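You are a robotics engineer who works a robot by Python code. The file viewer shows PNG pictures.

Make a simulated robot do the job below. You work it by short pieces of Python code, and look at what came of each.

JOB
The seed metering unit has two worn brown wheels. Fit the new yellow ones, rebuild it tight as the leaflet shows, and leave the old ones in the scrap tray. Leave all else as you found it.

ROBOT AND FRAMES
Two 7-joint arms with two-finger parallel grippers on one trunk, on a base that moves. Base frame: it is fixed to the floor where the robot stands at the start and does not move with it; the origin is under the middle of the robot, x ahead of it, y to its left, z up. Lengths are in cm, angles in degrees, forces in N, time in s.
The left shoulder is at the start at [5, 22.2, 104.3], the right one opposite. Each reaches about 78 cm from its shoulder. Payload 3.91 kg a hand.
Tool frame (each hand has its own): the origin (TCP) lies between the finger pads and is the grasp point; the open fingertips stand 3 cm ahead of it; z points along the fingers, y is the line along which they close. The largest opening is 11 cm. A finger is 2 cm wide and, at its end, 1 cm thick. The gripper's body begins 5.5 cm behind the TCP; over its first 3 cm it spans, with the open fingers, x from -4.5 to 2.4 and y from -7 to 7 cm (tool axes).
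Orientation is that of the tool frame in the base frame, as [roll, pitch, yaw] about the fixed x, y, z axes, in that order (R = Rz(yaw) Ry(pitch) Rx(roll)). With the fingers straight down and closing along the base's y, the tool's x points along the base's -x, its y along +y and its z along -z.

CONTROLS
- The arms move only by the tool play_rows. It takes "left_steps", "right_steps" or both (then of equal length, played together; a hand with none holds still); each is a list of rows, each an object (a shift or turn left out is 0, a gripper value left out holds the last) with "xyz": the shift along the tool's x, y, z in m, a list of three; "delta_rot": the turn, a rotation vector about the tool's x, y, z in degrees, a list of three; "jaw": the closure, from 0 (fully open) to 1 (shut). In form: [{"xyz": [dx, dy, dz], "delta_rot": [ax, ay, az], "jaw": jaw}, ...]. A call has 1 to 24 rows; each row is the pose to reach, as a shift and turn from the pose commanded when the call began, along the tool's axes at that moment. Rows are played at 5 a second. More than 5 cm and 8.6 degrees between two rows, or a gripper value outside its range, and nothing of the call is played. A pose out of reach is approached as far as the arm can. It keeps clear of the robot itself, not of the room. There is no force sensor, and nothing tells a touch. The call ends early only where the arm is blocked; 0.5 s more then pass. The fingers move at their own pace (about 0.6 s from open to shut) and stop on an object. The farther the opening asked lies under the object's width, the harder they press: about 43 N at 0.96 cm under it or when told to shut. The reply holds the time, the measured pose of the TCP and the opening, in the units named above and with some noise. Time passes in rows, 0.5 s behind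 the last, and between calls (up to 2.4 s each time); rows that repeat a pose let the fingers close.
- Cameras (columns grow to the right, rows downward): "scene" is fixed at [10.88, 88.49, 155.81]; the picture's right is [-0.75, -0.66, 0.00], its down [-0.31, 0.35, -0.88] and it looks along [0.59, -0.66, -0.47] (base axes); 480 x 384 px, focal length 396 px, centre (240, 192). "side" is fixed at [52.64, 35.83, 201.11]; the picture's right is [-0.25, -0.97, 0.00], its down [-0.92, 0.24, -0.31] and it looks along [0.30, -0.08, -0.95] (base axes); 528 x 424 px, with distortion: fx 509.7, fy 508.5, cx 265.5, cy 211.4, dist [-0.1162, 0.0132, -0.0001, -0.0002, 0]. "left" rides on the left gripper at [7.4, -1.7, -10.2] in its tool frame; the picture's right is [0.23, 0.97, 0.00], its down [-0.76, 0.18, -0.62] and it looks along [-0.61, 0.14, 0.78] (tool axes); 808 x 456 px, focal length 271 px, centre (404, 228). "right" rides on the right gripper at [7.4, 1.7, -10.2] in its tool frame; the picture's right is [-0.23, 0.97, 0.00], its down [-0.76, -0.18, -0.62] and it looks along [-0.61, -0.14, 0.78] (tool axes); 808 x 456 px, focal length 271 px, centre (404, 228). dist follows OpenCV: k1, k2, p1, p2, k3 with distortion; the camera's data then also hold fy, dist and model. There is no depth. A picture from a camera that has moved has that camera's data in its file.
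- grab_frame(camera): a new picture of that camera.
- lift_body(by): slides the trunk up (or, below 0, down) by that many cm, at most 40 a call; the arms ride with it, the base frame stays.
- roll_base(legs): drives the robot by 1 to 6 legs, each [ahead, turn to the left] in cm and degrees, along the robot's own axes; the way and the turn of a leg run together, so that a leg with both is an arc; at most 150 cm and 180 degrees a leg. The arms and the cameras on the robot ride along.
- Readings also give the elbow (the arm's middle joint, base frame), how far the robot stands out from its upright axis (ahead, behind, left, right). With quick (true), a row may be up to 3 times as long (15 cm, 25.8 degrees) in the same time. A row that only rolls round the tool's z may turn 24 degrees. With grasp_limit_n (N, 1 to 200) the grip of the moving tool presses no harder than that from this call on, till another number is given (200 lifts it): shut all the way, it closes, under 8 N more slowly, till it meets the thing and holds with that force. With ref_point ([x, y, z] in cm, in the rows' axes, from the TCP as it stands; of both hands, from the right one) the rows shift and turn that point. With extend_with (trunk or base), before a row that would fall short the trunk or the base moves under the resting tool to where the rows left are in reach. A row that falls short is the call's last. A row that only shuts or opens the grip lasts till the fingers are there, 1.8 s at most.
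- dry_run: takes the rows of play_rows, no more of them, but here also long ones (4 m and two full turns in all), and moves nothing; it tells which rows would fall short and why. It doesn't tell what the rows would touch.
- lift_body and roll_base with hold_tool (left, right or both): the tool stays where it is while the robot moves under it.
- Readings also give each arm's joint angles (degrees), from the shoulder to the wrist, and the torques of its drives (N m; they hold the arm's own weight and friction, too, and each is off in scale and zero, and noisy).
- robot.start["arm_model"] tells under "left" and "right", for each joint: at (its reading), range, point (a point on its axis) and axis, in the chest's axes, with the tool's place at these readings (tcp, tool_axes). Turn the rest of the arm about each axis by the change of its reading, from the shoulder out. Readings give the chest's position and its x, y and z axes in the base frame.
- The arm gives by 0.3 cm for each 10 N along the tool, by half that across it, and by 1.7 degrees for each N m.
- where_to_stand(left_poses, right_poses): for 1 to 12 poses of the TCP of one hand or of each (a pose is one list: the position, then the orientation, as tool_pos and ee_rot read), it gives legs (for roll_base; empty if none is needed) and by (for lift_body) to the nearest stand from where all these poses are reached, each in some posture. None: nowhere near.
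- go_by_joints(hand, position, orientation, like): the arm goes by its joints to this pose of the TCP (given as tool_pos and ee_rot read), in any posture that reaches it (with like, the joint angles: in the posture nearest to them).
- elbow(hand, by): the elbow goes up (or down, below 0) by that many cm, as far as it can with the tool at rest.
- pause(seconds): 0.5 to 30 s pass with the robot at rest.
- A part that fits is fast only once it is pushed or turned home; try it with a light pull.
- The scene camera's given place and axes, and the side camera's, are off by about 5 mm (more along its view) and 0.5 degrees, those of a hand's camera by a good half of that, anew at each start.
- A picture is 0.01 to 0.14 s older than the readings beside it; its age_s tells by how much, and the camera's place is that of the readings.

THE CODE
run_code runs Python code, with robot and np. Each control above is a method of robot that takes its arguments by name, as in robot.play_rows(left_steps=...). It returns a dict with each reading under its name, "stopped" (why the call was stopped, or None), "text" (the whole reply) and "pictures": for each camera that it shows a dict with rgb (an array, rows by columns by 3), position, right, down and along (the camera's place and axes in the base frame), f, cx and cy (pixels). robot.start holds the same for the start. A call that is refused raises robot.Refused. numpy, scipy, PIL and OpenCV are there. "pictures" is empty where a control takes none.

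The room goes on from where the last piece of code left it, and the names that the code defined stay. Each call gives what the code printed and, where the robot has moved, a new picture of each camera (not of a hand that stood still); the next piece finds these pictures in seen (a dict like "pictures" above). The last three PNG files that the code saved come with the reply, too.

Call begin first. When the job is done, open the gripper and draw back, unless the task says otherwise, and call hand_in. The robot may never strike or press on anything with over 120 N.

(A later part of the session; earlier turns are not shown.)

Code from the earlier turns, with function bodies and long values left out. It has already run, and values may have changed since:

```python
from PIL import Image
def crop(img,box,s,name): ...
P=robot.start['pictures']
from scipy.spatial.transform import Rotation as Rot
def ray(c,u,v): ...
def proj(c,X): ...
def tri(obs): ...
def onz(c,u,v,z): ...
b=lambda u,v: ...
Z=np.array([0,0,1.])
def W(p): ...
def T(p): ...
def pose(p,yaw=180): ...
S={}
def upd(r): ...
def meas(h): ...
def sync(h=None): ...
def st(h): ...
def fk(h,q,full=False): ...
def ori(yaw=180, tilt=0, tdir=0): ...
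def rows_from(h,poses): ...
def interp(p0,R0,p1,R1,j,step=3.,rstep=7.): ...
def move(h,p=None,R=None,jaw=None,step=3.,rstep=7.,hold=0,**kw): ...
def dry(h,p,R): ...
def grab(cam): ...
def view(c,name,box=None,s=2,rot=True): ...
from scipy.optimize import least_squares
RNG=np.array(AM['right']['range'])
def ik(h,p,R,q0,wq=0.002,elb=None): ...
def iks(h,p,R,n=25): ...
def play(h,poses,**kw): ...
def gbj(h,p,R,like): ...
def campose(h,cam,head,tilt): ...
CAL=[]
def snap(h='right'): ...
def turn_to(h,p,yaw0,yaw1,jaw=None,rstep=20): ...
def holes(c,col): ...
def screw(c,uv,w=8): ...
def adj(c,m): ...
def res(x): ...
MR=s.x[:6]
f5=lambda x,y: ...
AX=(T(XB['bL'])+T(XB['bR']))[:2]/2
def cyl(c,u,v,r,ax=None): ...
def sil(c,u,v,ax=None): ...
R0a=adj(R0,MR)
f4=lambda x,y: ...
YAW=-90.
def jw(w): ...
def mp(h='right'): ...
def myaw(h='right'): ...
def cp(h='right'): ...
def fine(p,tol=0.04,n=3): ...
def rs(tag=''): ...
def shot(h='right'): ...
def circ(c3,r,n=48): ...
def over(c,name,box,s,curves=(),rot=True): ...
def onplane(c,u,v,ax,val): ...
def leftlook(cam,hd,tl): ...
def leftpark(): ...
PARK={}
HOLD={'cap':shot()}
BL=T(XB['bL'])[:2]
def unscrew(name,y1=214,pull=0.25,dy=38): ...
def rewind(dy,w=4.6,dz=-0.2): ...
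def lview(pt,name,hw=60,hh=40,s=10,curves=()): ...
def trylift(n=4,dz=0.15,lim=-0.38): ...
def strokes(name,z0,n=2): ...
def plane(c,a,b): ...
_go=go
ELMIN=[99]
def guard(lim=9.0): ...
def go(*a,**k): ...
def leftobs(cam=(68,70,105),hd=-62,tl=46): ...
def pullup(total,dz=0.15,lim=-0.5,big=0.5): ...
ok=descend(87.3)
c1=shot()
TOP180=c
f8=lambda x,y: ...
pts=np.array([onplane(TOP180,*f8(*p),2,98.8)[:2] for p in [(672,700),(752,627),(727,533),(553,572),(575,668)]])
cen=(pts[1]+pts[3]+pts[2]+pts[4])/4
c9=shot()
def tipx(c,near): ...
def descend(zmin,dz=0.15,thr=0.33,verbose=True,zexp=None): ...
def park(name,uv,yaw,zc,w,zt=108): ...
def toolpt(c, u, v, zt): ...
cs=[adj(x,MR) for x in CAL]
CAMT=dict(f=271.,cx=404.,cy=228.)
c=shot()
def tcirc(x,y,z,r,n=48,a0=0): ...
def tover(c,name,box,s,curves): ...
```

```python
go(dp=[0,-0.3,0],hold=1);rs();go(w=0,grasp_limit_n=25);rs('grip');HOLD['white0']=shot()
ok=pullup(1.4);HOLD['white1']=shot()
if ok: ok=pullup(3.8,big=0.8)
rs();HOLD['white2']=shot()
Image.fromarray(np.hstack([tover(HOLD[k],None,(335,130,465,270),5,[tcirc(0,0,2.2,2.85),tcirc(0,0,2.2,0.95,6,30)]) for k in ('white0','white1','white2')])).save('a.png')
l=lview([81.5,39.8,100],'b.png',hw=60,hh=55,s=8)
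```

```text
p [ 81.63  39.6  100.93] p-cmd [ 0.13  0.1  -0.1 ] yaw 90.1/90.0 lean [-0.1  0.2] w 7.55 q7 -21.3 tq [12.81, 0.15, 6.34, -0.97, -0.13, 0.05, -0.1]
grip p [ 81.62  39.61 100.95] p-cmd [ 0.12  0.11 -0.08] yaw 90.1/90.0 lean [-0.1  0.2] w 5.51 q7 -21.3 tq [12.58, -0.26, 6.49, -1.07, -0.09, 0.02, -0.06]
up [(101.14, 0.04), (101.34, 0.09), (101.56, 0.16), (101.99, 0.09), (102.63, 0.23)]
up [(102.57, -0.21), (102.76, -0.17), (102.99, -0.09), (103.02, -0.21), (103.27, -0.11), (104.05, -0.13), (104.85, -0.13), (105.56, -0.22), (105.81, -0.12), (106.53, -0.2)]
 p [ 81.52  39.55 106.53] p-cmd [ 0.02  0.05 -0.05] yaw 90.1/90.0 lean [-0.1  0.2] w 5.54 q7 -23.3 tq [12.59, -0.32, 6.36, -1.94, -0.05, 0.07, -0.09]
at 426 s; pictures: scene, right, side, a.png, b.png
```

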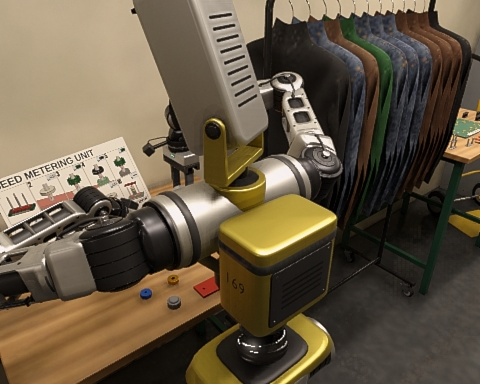

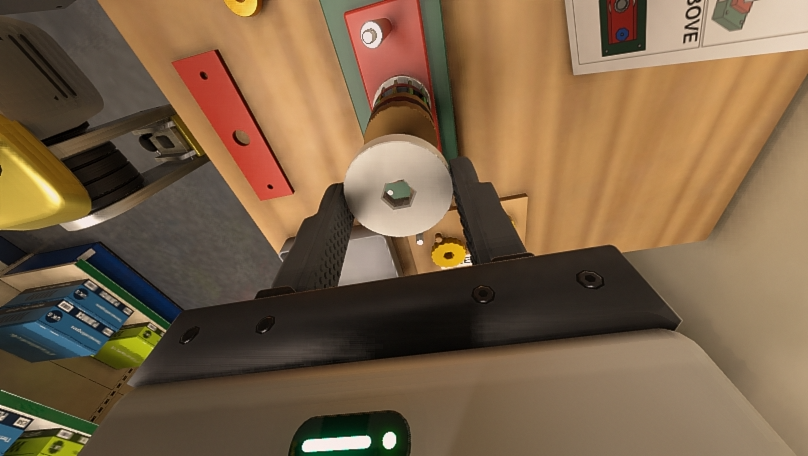

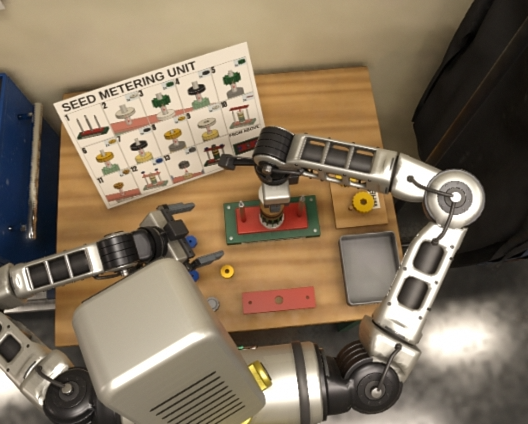

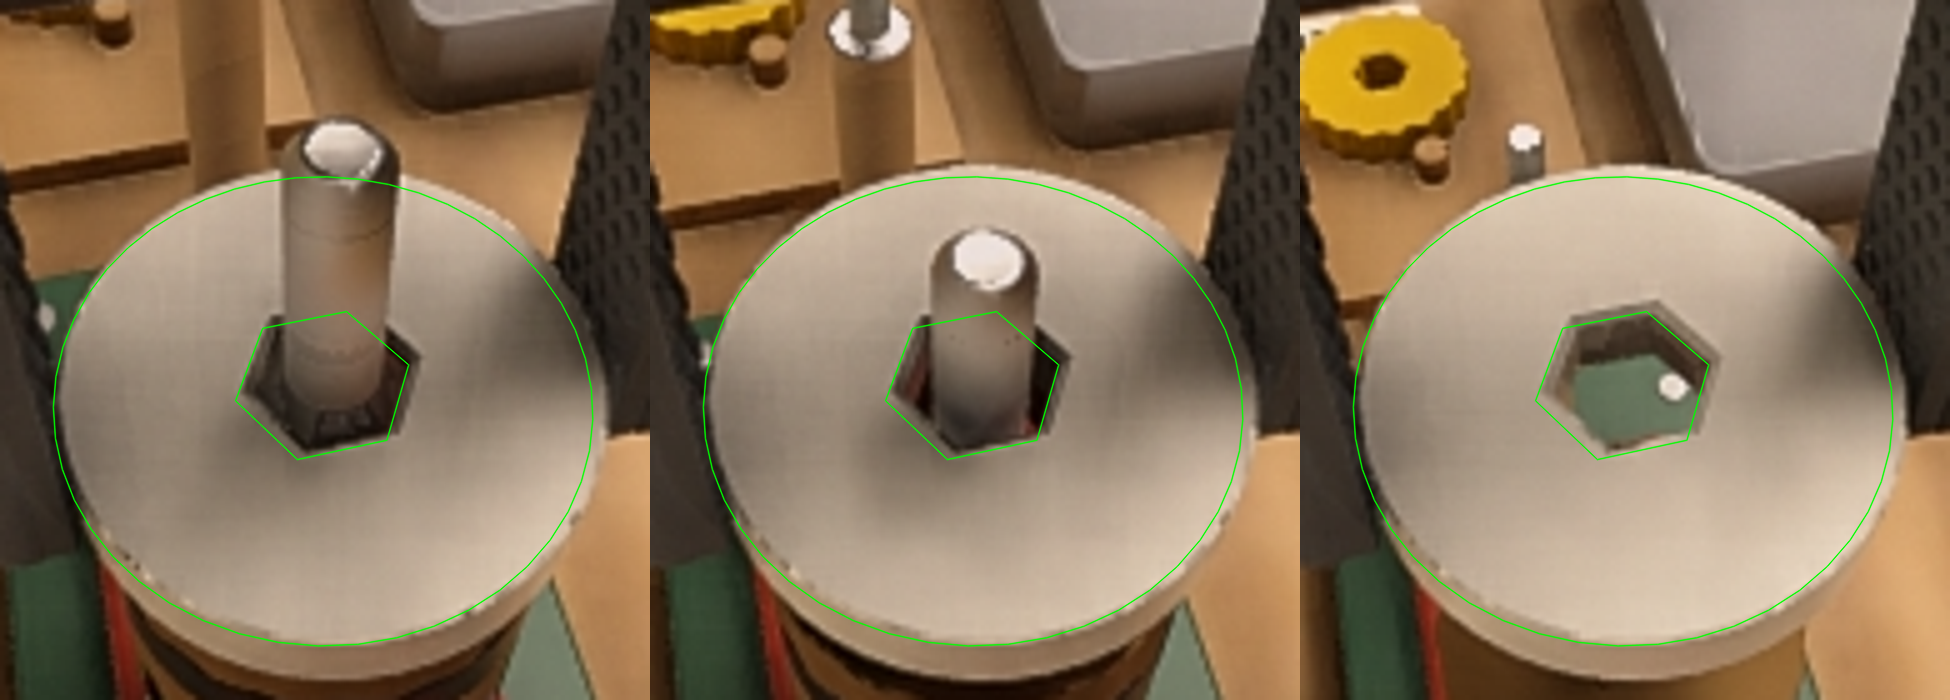

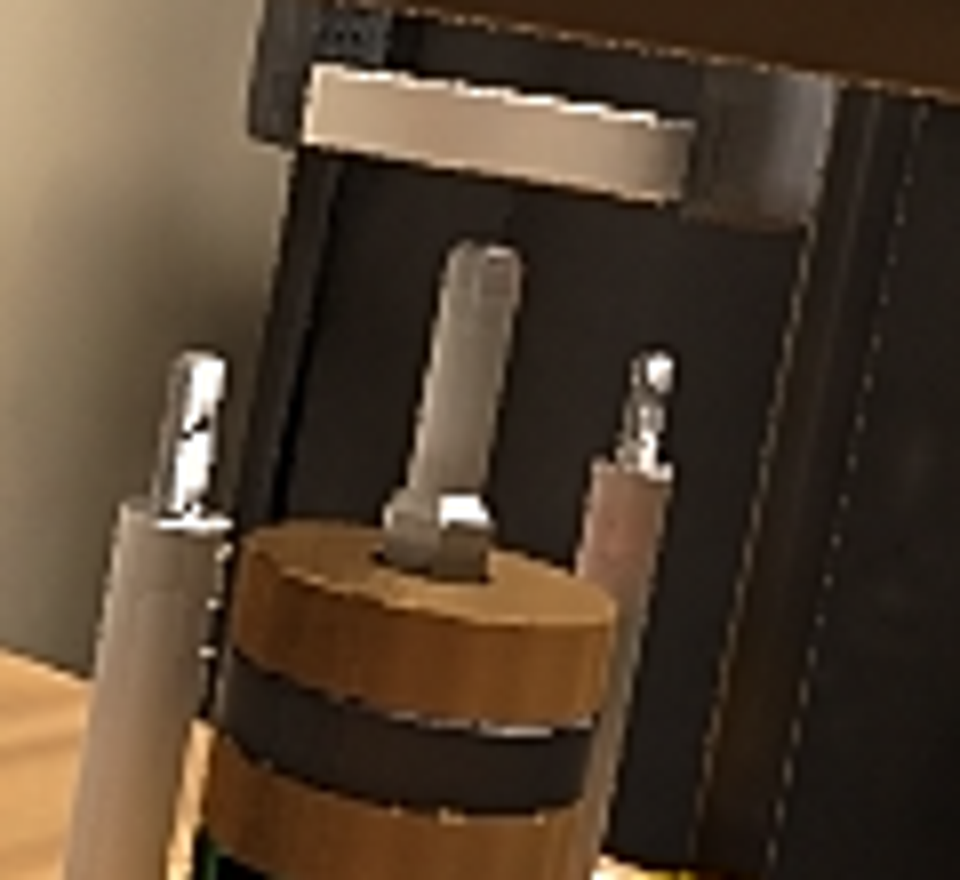

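```python
leftpark()
c1=park('white',(69.5,42),180,87.85,7.2)
go([*AX,108]);go(yaw=90);go([AX[0],AX[1]-0.15,105]);c8=shot()
go(dp=[0,0,99.75-mp()[2]],step=1.5);rs();c=shot()
tover(c,'a.png',(310,110,490,270),7,[tcirc(0,0,1.9,2.6),tcirc(0,0,1.9,0.95,6,30)])
over(c1,'c.png',(300,70,500,260),3)
```

```text
contact at [69.56 41.99 88.04] [88.69 88.34 88.22 88.04 88.04 88.04 88.04]
 p [81.45 39.84 99.8 ] p-cmd [-0.05  0.2   0.12] yaw 90.2/90.0 lean [-0.1 -0. ] w 7.19 q7 -21.1 tq [12.35, 0.23, 6.53, -0.62, -0.18, 0.0, -0.01]
at 447 s; pictures: scene, right, left, side, a.png, c.png
```

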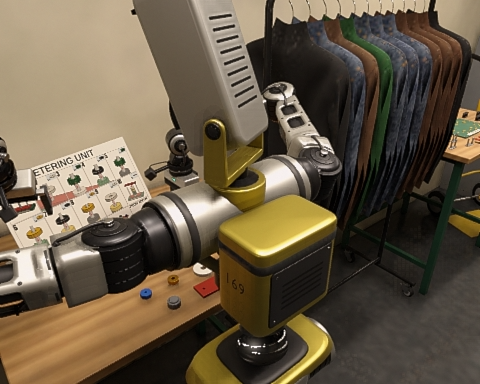

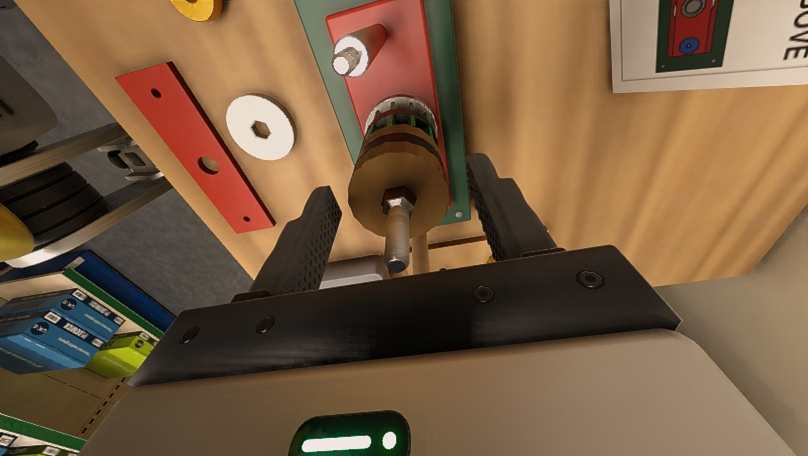

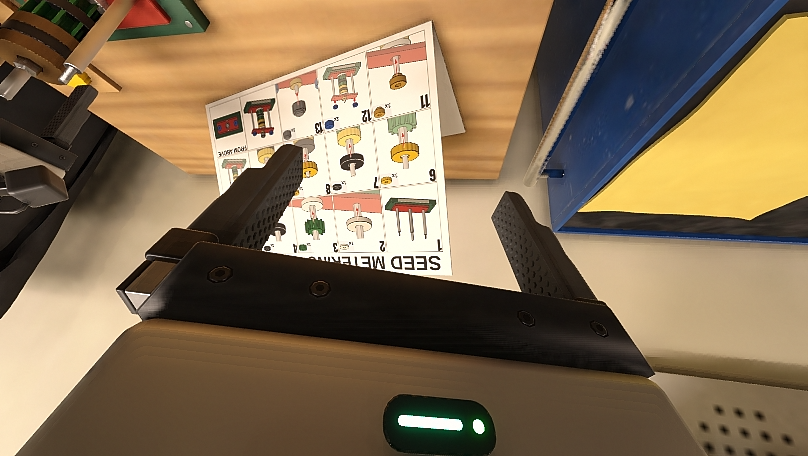

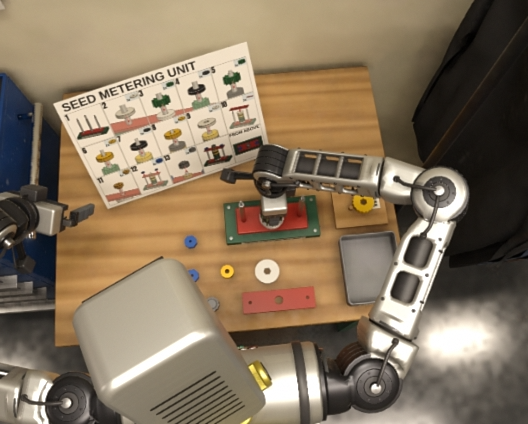

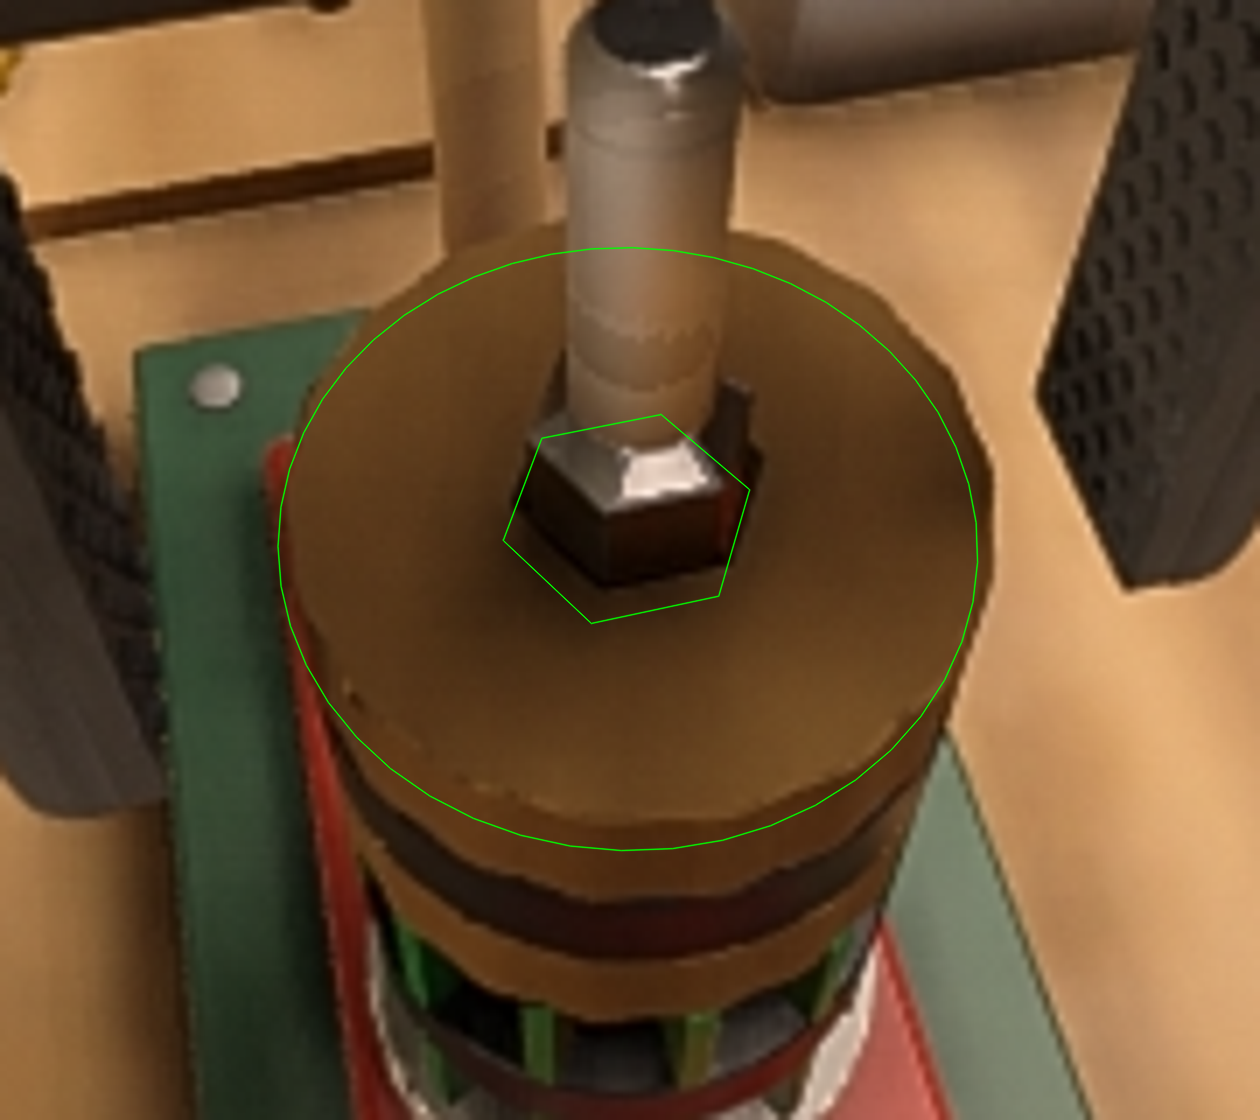

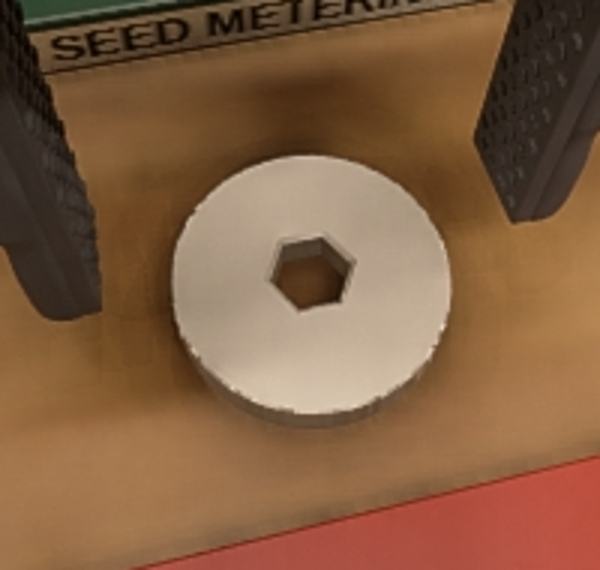

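```python
go(dp=[0,-0.2,0],hold=1);go(w=0,grasp_limit_n=25);rs('grip');HOLD['br0']=shot()
ok=pullup(2.4,big=0.6)
if ok: ok=pullup(4.0,big=1.0)
rs();c=shot()
Image.fromarray(np.hstack([tover(k,None,(335,130,465,280),5,[tcirc(0,0,1.9,2.6),tcirc(0,0,1.9,0.95,6,30)]) for k in (HOLD['br0'],c)])).save('a.png')
c2=adj(CAL[2],MR);c5=adj(CAL[5],MR)
print([onplane(c2,150+x,y-260,2,88) for x,y in [(36,367),(163,426),(152,482),(23,440)]])
print(T(tri([(c2,150+161,427-260),(TOP180,240,72)])[0]),T(tri([(c2,150+161,427-260),(R0a,630-1262/4,260-635/4)])[0]))
```

```text
grip p [81.57 39.65 99.8 ] p-cmd [0.07 0.2  0.12] yaw 90.2/90.0 lean [-0.1 -0. ] w 5.12 q7 -21.4 tq [12.24, 0.62, 6.39, -1.78, -0.4, 0.17, -0.07]
up [(99.93, -0.02), (99.95, -0.15), (100.06, -0.19), (100.4, -0.0), (100.98, -0.02), (101.51, -0.09), (102.02, -0.18), (102.62, -0.18)]
up [(102.67, -0.1), (102.86, -0.06), (103.15, 0.08), (104.03, -0.04), (105.18, 0.11), (106.19, 0.12), (107.12, 0.05)]
 p [ 81.47  39.38 107.12] p-cmd [-0.03 -0.07 -0.01] yaw 90.2/90.0 lean [0. 0.] w 5.12 q7 -23.6 tq [12.02, -0.41, 6.49, -1.87, -0.02, 0.1, -0.06]
[array([59.5 , 25.12, 88.  ]), array([75.11, 25.71, 88.  ]), array([76.89, 15.53, 88.  ]), array([58.8 , 13.23, 88.  ])]
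[74.73 23.68 85.16] [75.05 23.44 85.37]
at 457 s; pictures: scene, right, side, a.png
```

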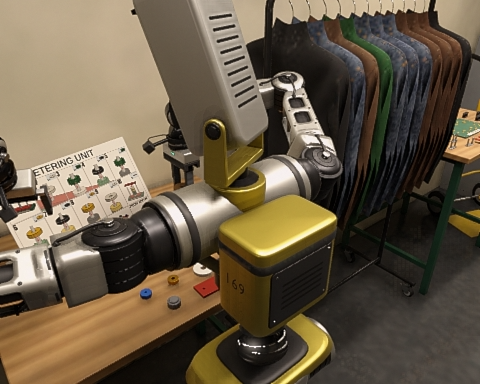

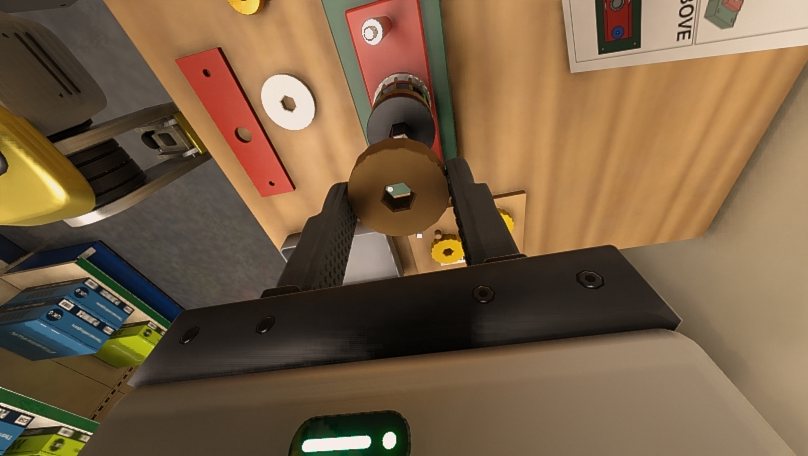

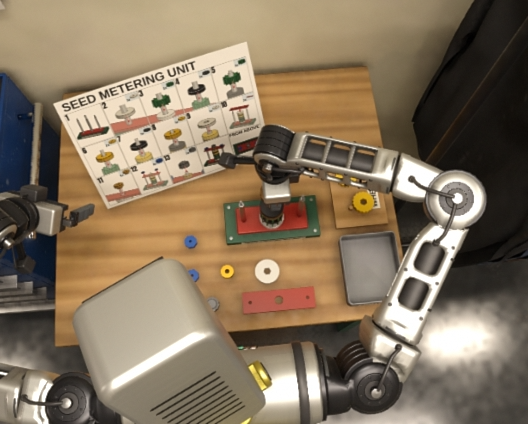

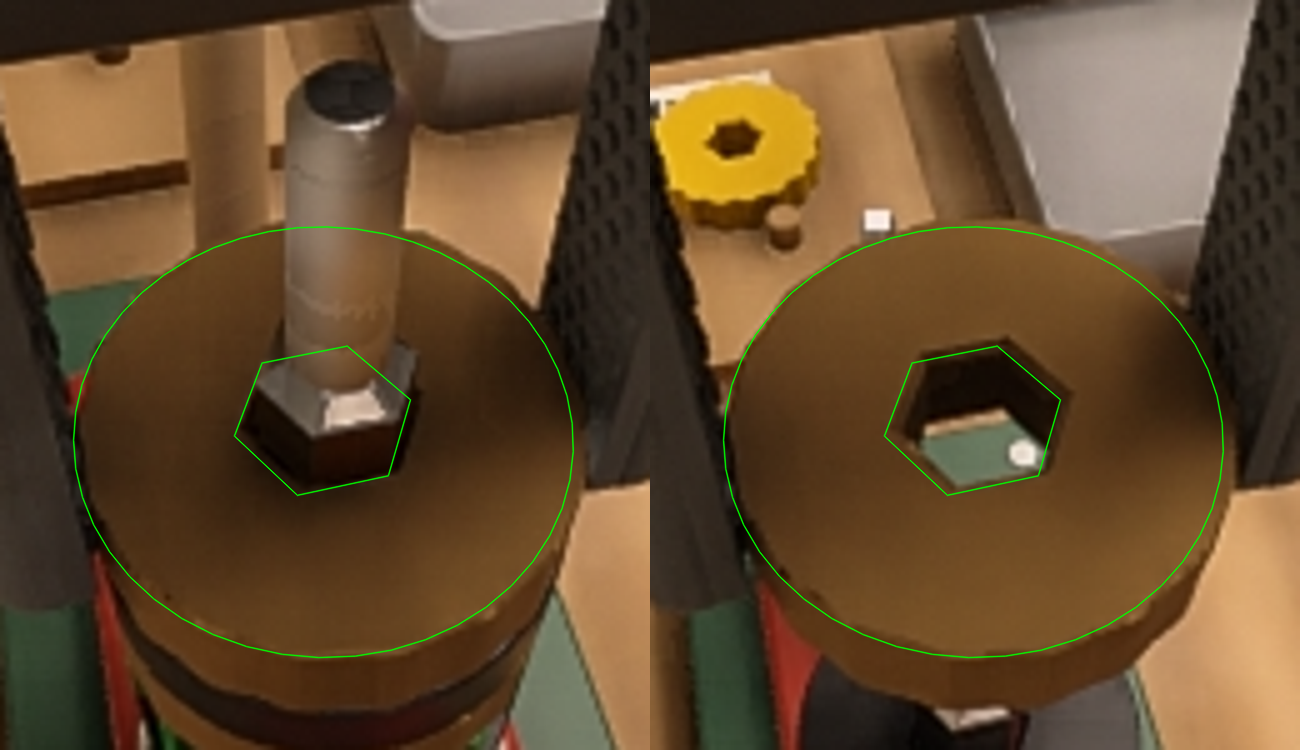

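```python
def travel(p,seg=3.0,lim=11):
    p0=cp();n=int(max(1,np.ceil(np.linalg.norm(np.array(p)-p0)/seg)))
    for k in range(1,n+1):
        _go(p0+(np.array(p)-p0)*k/n);guard(lim)
go([*cp()[:2],108]);go(yaw=170);guard(12)
travel([72,36,107]);travel([71,28,99]);travel([68,18.3,96]);rs();print(T(S['right_elbow']),ELMIN)
c=shot();over(c,'a.png',(150,0,650,280),3,[circ([63.8,18.2,85.1],2.6),circ([70.5,18.2,85.1],2.6)])
```

```text
elbow up [ 67.07  10.78 128.32] -> [ 65.96  11.53 131.63]
   elbow up [ 64.92   9.74 131.33] -> [ 63.97  11.13 134.46]
   elbow up [ 62.66   9.96 134.52] -> [ 61.41  11.67 137.49]
   elbow up [ 61.51   9.09 135.22] -> [ 60.78  11.28 138.09]
   elbow up [ 60.44   8.53 135.29] -> [ 60.01  10.71 137.86]
   elbow up [ 60.01  10.71 137.86] -> [ 59.96  10.72 138.09]
   elbow up [ 59.96  10.72 138.09] -> [ 59.86  10.67 137.92]
   elbow up [ 59.86  10.67 137.92] -> [ 59.86  10.67 137.92]
   elbow up [ 59.9    8.3  135.77] -> [ 59.73   8.24 135.45]
   elbow up [ 59.73   8.24 135.45] -> [ 59.73   8.24 135.45]
   elbow up [ 59.73   8.24 135.45] -> [ 59.73   8.24 135.45]
   elbow up [ 59.73   8.24 135.45] -> [ 59.73   8.24 135.45]
   elbow up [ 59.35   5.94 132.26] -> [ 59.35   5.94 132.26]
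   elbow up [ 59.35   5.94 132.26] -> [ 59.35   5.94 132.26]
   elbow up [ 59.35   5.94 132.26] -> [ 59.35   5.94 132.26]
   elbow up [ 59.35   5.94 132.26] -> [ 59.35   5.94 132.26]
   elbow up [ 56.47   3.43 129.72] -> [ 56.71   3.38 129.62]
   elbow up [ 56.71   3.38 129.62] -> [ 56.71   3.38 129.62]
   elbow up [ 56.71   3.38 129.62] -> [ 56.71   3.38 129.62]
   elbow up [ 56.71   3.38 129.62] -> [ 56.71   3.38 129.62]
   elbow up [ 53.69   1.11 125.4 ] -> [ 53.14   0.74 125.83]
   elbow up [ 53.14   0.74 125.83] -> [ 53.14   0.74 125.83]
   elbow up [ 53.14   0.74 125.83] -> [ 53.14   0.74 125.83]
   elbow up [ 53.14   0.74 125.83] -> [ 53.14   0.74 125.83]
   elbow up [ 50.08  -0.26 122.35] -> [ 50.08  -0.26 122.35]
   elbow up [ 50.08  -0.26 122.35] -> [ 50.08  -0.26 122.35]
   elbow up [ 50.08  -0.26 122.35] -> [ 50.08  -0.26 122.35]
   elbow up [ 50.08  -0.26 122.35] -> [ 50.08  -0.26 122.35]
 p [68.03 18.2  95.98] p-cmd [ 0.03 -0.1  -0.02] yaw 169.9/170.0 lean [0.1 0.1] w 5.12 q7 -124.1 tq [4.23, -5.56, 5.07, 0.46, -0.1, 0.04, 0.0]
[ 46.8   -0.72 119.32] [np.float64(-0.7168390723181999)]
at 482 s; pictures: scene, right, side, a.png
```

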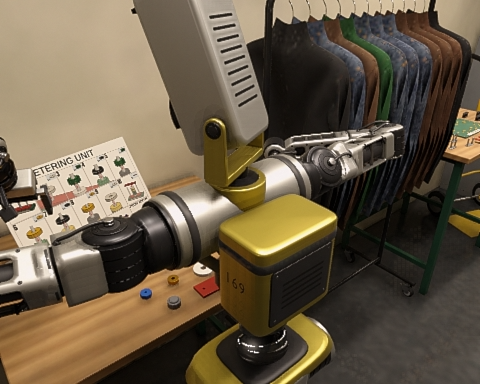

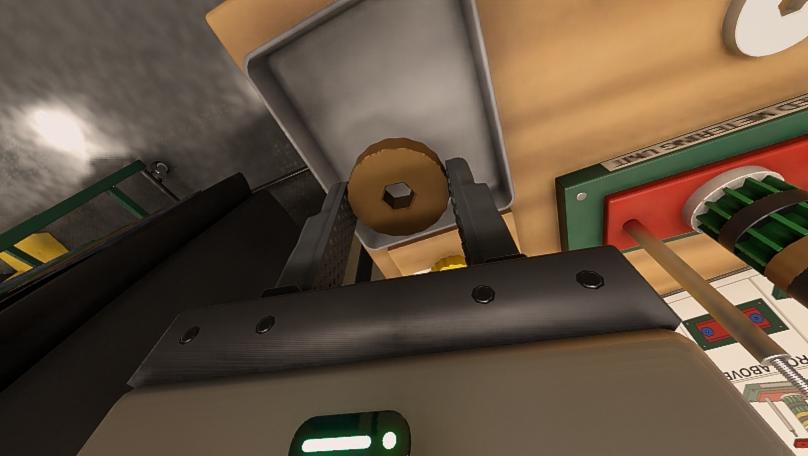

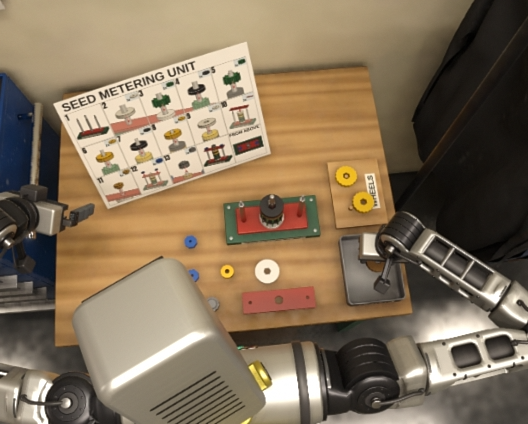

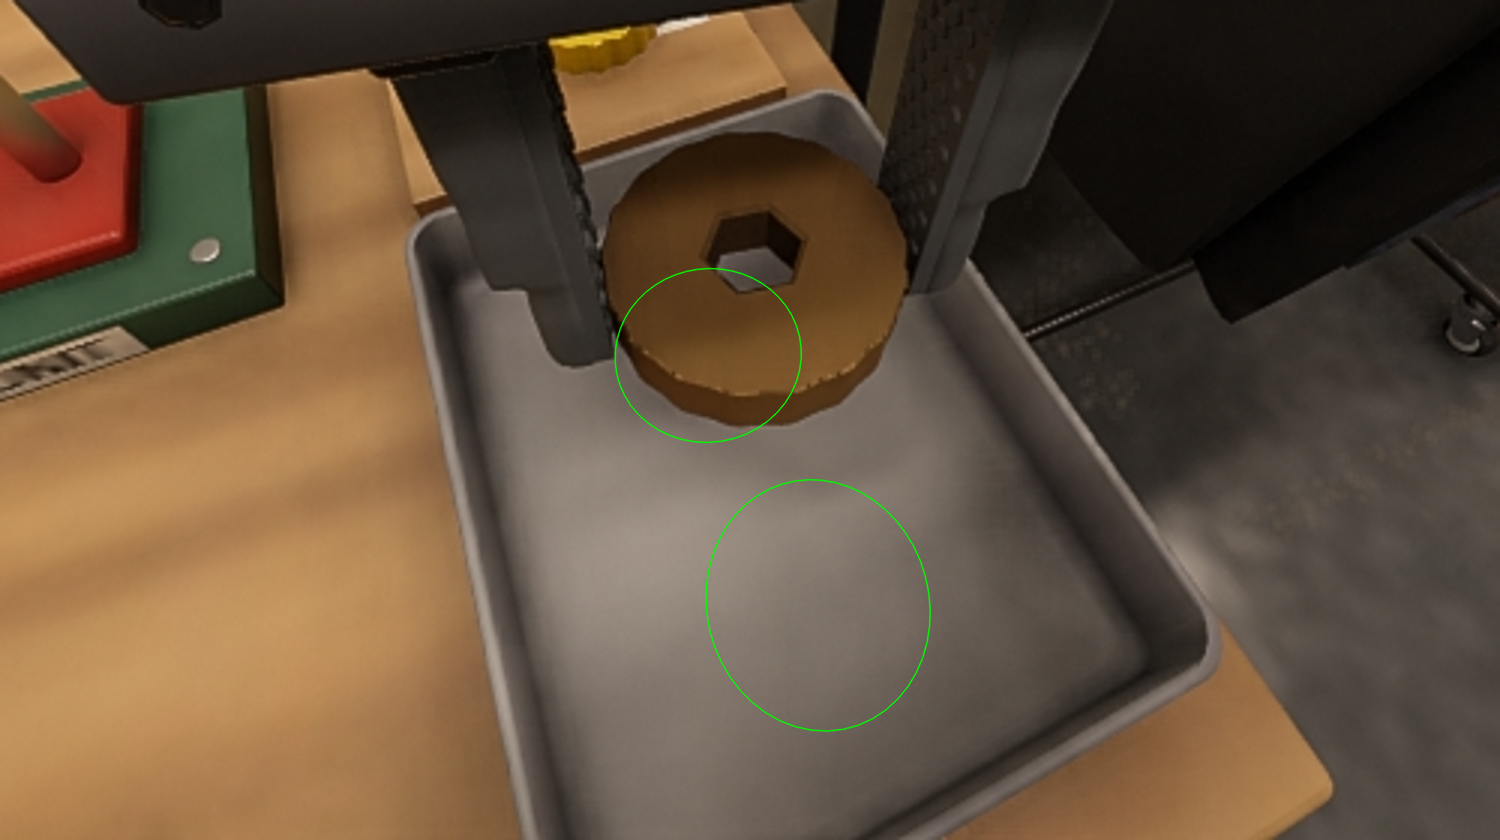

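```python
st('right')
sN=grab('scene')
Image.fromarray(np.hstack([np.array(Image.fromarray(x['rgb'][0:130,220:480]).resize((780,390),Image.BICUBIC)) for x in (P['scene'],sN)])).save('a.png')
def swivel(p,yaw,q0,h='right'):
    R=ori(yaw);sh=T(fk(h,q0,True)[2][1]);w=np.array(p)+[0,0,19.];ax=(w-sh)/np.linalg.norm(w-sh);cen=(w+sh)/2;r=np.sqrt(max(29.4**2-np.linalg.norm(w-sh)**2/4,0))
    up=Z-ax*ax[2];up/=np.linalg.norm(up);out=np.cross(ax,up);res=[]
    for a in range(0,181,15):
        tgt=cen+r*(np.cos(np.radians(a))*up+np.sin(np.radians(a))*out)
        def f(q):
            P_,RR,pts=fk(h,q,True);return np.concatenate([P_-W(p),Rot.from_matrix(RR@R.T).as_rotvec(degrees=True)*.5,0.1*(T(pts[3])-tgt)])
        s=least_squares(f,np.clip(q0,RNG[:,0]+1,RNG[:,1]-1),bounds=(RNG[:,0],RNG[:,1]));el=T(fk(h,s.x,True)[2][3])
        print(a,el.round(0),s.x.round(0),round(np.linalg.norm(s.fun[:6]),2))
for p in ([83.3,17.2,88.5],[90.5,20.3,88.5]):
    print(p);swivel(p,90,[110,30,-100,100,-70,80,-20])
```

```text
right T[68.03 18.2  95.98] rot[179.9   0.1 169.9] w 5.12 q [134.9, 90.2, -147.0, 135.0, -98.7, 81.4, -124.1] tq [4.23, -5.56, 5.07, 0.46, -0.1, 0.04, 0.0] stop None err[ 0.03 -0.1  -0.02]
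[83.3, 17.2, 88.5]
0 [ 64.   7. 126.] [ 111.   50. -147.   95.  -77.   50.  -57.] 0.21
15 [ 64.   7. 126.] [ 112.   51. -147.   96.  -77.   50.  -57.] 0.14
30 [ 64.   7. 126.] [ 112.   51. -147.   96.  -77.   50.  -56.] 0.08
45 [ 64.   7. 126.] [ 112.   51. -147.   96.  -77.   50.  -56.] 0.02
60 [ 62.   5. 123.] [ 105.   56. -136.   96.  -84.   56.  -55.] 0.01
75 [ 60.   4. 119.] [  87.   62. -110.   96.  -94.   68.  -55.] 0.01
90 [ 59.   3. 114.] [  64.   63.  -79.   96. -103.   79.  -57.] 0.01
105 [ 57.   4. 109.] [  43.   58.  -51.   96. -113.   89.  -60.] 0.01
120 [ 57.   7. 104.] [  31.   50.  -31.   96. -123.   99.  -65.] 0.01
135 [ 56.  10. 100.] [  25.   40.  -16.   96. -135.  108.  -73.] 0.01
150 [57. 14. 97.] [  23.   29.   -5.   96. -148.  115.  -82.] 0.01
165 [57. 15. 97.] [  22.   29.   -5.   96. -148.  115.  -82.] 0.12
180 [57. 15. 97.] [  22.   29.   -4.   96. -149.  115.  -83.] 0.22
[90.5, 20.3, 88.5]
0 [ 69.  13. 125.] [ 106.   35. -147.   77.  -60.   50.  -66.] 0.12
15 [ 69.  13. 125.] [ 106.   35. -147.   77.  -60.   50.  -66.] 0.07
30 [ 69.  13. 125.] [ 106.   35. -147.   77.  -60.   50.  -66.] 0.03
45 [ 69.  12. 125.] [ 105.   36. -145.   77.  -62.   51.  -65.] 0.0
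60 [ 68.  10. 122.] [  97.   43. -128.   77.  -76.   59.  -61.] 0.0
75 [ 66.   8. 118.] [  86.   47. -108.   77.  -88.   69.  -60.] 0.0
90 [ 65.   8. 114.] [  72.   48.  -86.   77. -100.   78.  -60.] 0.01
105 [ 64.   9. 109.] [  59.   46.  -64.   77. -111.   88.  -63.] 0.01
120 [ 63.  11. 106.] [  49.   41.  -45.   77. -123.   96.  -67.] 0.01
135 [ 63.  13. 102.] [  42.   33.  -29.   77. -135.  103.  -73.] 0.01
150 [ 63.  17. 100.] [  38.   25.  -15.   77. -149.  109.  -81.] 0.01
165 [63. 21. 98.] [  36.   16.   -3.   77. -164.  113.  -90.] 0.01
180 [63. 21. 98.] [  36.   16.   -3.   77. -164.  113.  -90.] 0.02
at 482 s; pictures: a.png
```

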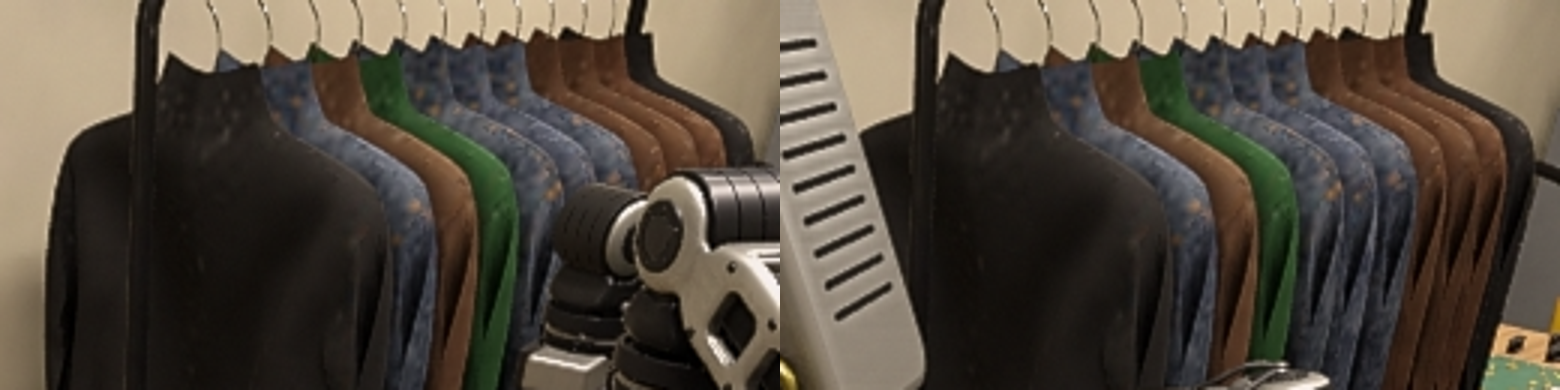

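```python
go=_go
go([70.3,18.1,94],yaw=180);print(T(S['right_elbow']));go([70.3,18.1,88.9],step=1.5);print(T(S['right_elbow']));rs()
assert descend(87.6)
go(w=6.2,hold=2);go(dp=[0,0,3],step=1.5);go([69,18.3,96]);c=shot();print(T(S['right_elbow']))
over(c,'a.png',(150,0,650,280),2)
```

```text
[ 49.86  -0.26 121.61]
[ 51.91   0.01 120.42]
 p [70.56 18.22 88.75] p-cmd [ 0.26  0.12 -0.15] yaw 179.9/180.0 lean [0.2 0.3] w 5.12 q7 -131.5 tq [7.0, -2.12, 5.47, 1.02, -0.03, 0.08, -0.07]
contact at [70.4  18.27 88.41] [88.75 88.7  88.3  88.31 88.41 88.41]
[ 47.72  -0.76 119.35]
at 491 s; pictures: scene, right, side, a.png
```

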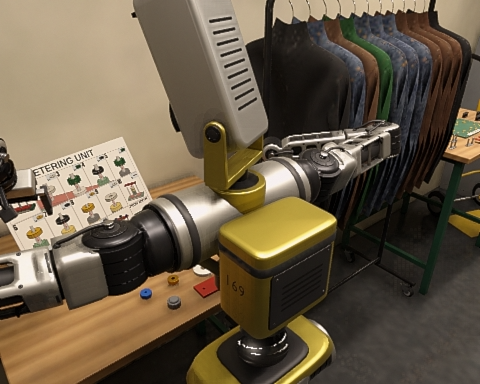

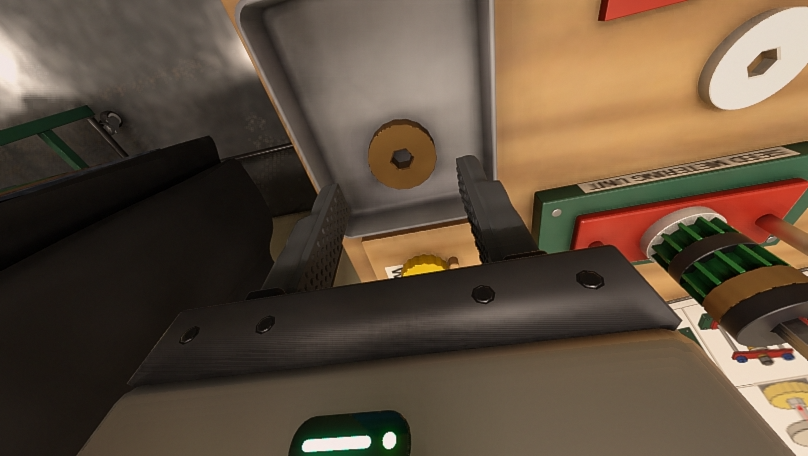

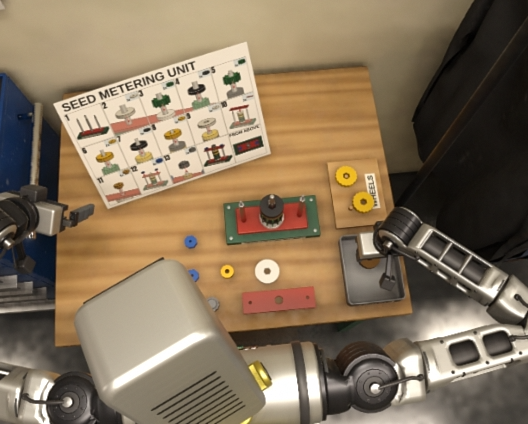

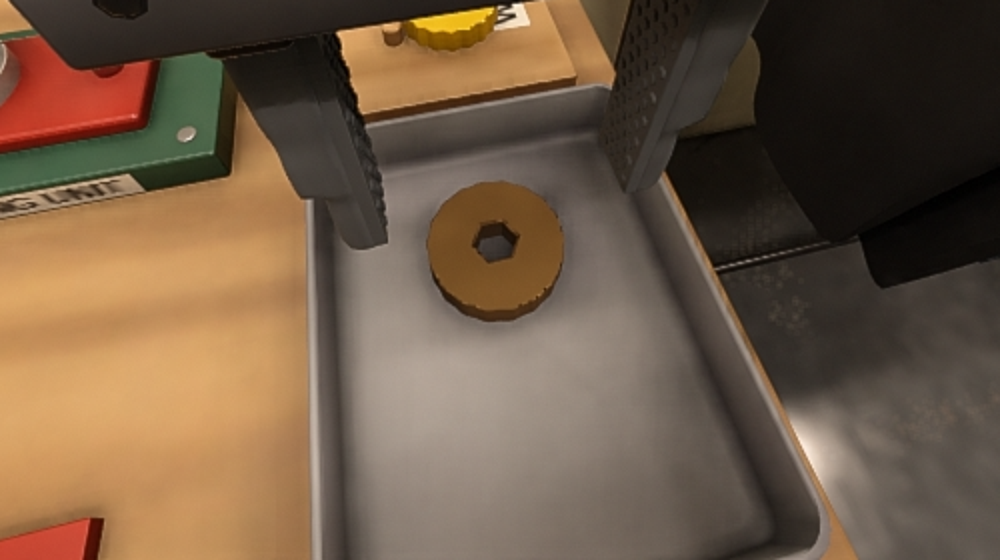

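```python
r=upd(robot.roll_base(legs=[[-3,0],[0,-25],[-6.5,0],[0,25]]));print(r['stopped']);r=upd(robot.pause(seconds=1.5))
print(T([*S['robot x, y, heading'][:2],0]),S['robot x, y, heading'],T(S['chest position']));sync();st('right');st('left');print(T(S['right_elbow']))
YAW=myaw();print(YAW)
```

```text
None
[30.56 53.83  0.  ] [38.69, 48.32, -9.6] [ 30.64  53.81 119.4 ]
right T[59.43 20.74 95.87] rot[179.7   0.2 179.2] w 6.2 q [108.4, 88.0, -119.5, 133.5, -97.2, 81.3, -134.0] tq [4.99, -2.33, 5.5, 0.8, -0.11, 0.02, -0.05] stop None err[0. 0. 0.]
left T[ 71.29  82.41 113.96] rot[179.8  30.1 159.5] w 10.99 q [85.3, 79.2, -60.4, 125.7, -89.9, 84.0, -152.8] tq [6.54, 1.24, 5.02, -1.48, -0.22, -0.48, 0.1] stop None err[0. 0. 0.]
[ 37.89   2.01 119.24]
179.2
at 497 s; pictures: scene, right, left, side
```

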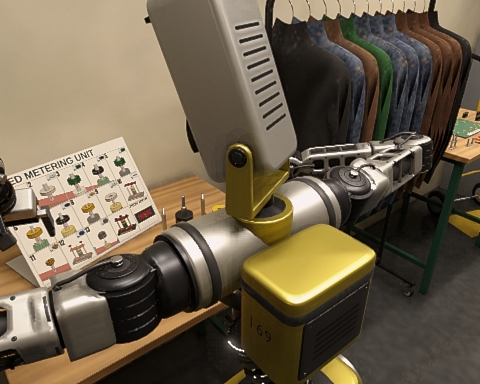

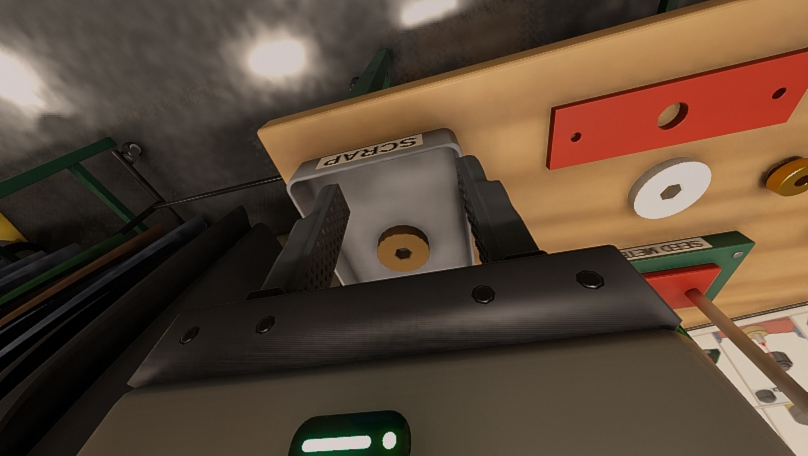

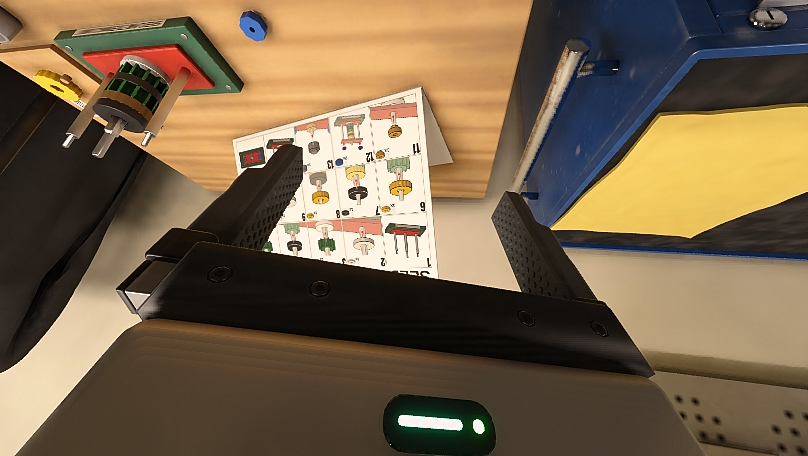

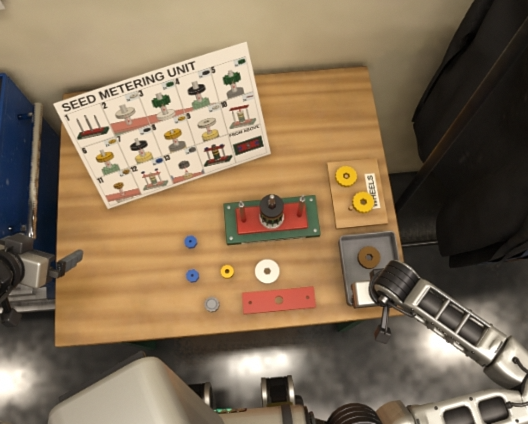

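```python
def path(pts,seg=4.0):
    els=[]
    for p in pts:
        p0=cp();n=int(max(1,np.ceil(np.linalg.norm(np.array(p)-p0)/seg)))
        for k in range(1,n+1):
            go(p0+(np.array(p)-p0)*k/n,step=2.5);e=T(S['right_elbow']);els.append(e)
            d=np.hypot(max(60-e[0],0),e[1]+4)
            if d<10.5: raise RuntimeError(f'elbow near rack {e}')
    print('min rack gap',min(np.hypot(max(60-e[0],0),e[1]+4) for e in els).round(1),'elbow',els[-1])
path([[64,32,101],[72,39,108]]);go([*AX,108],w=7.2);go(yaw=90);rs()
go([AX[0],AX[1]-0.15,105]);rs();c=shot();over(c,'b.png',(330,90,470,230),7,[circ([*AX,96.5],2.6),circ([*AX,102.4],0.35)])
```

```text
min rack gap 14.0 elbow [ 57.54  13.99 128.47]
 p [ 81.59  39.77 107.83] p-cmd [ 0.09 -0.02 -0.17] yaw 89.8/90.0 lean [0.  0.2] w 7.2 q7 -43.0 tq [13.97, 0.32, 6.16, -2.33, 0.04, 0.11, -0.01]
 p [ 81.56  39.58 104.95] p-cmd [ 0.06 -0.07 -0.05] yaw 90.1/90.0 lean [-0.2  0.1] w 7.2 q7 -42.4 tq [14.57, -0.64, 6.51, -1.97, -0.1, 0.0, 0.04]
at 507 s; pictures: scene, right, side, b.png
```

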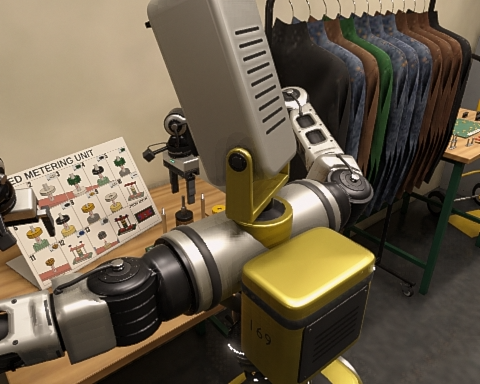

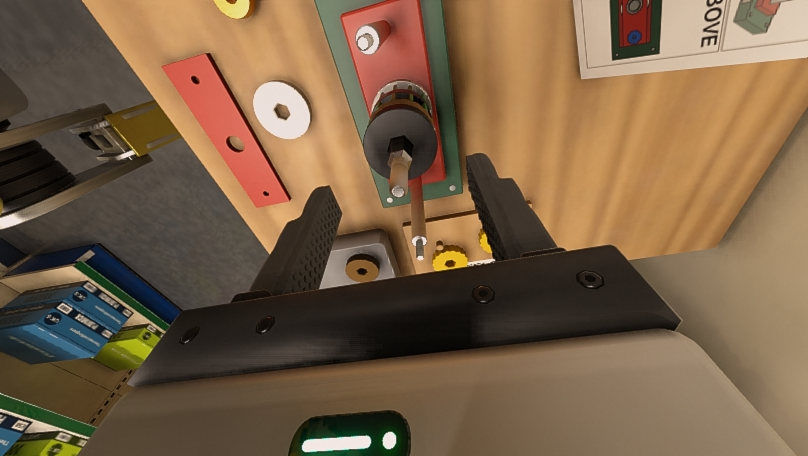

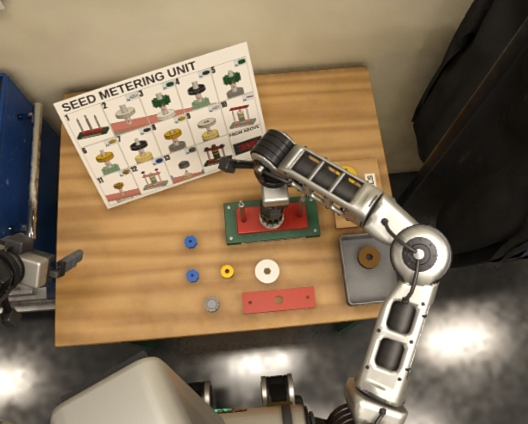

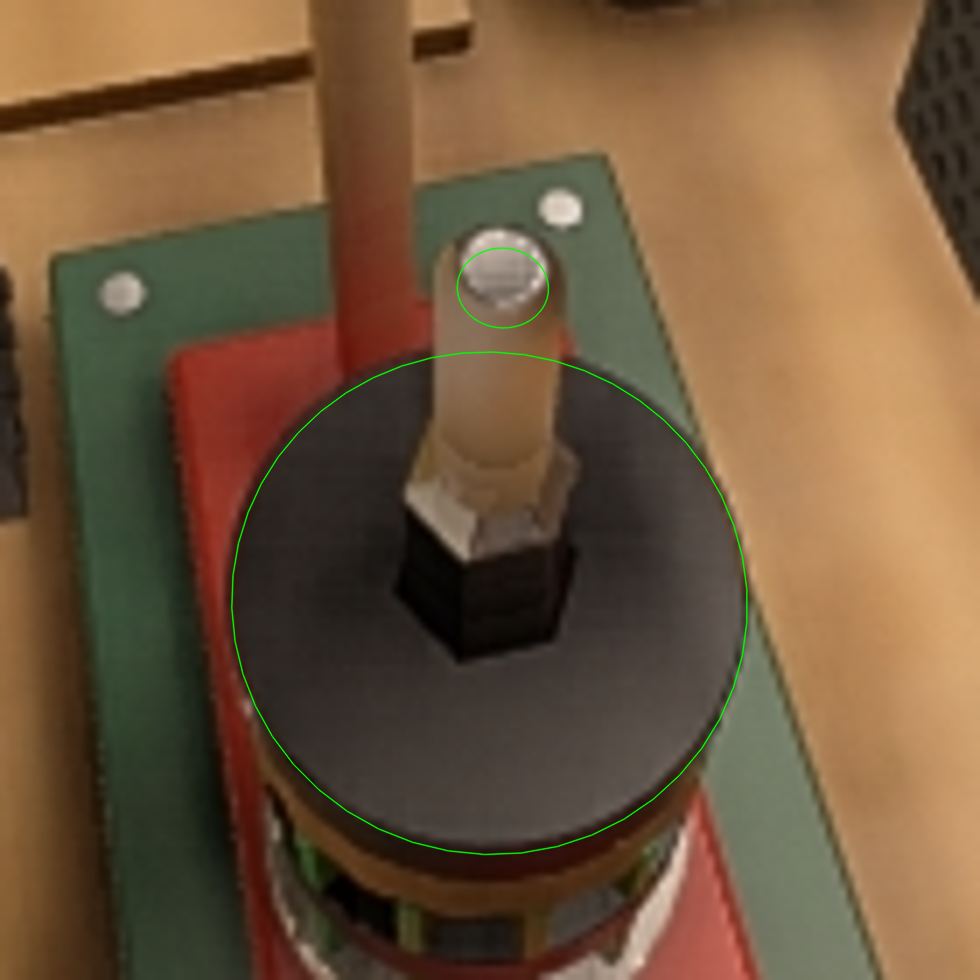

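```python
leftobs((68,66,104),-64,46)
go(dp=[0,0,98.5-mp()[2]],step=1.5);rs();c=shot()
tover(c,'a.png',(310,110,490,290),6,[tcirc(-0.08,-0.06,2.0,2.6),tcirc(-0.08,-0.06,2.0,0.95,6,30)])
l=lview([81.5,39.8,99],'b.png',hw=65,hh=60,s=8)
```

```text
p [81.45 39.58 98.39] p-cmd [-0.05 -0.07 -0.12] yaw 90.1/90.0 lean [-0.2  0.1] w 7.2 q7 -40.9 tq [14.81, 0.5, 5.86, -1.37, -0.16, -0.06, -0.01]
at 512 s; pictures: scene, right, left, side, a.png, b.png
```

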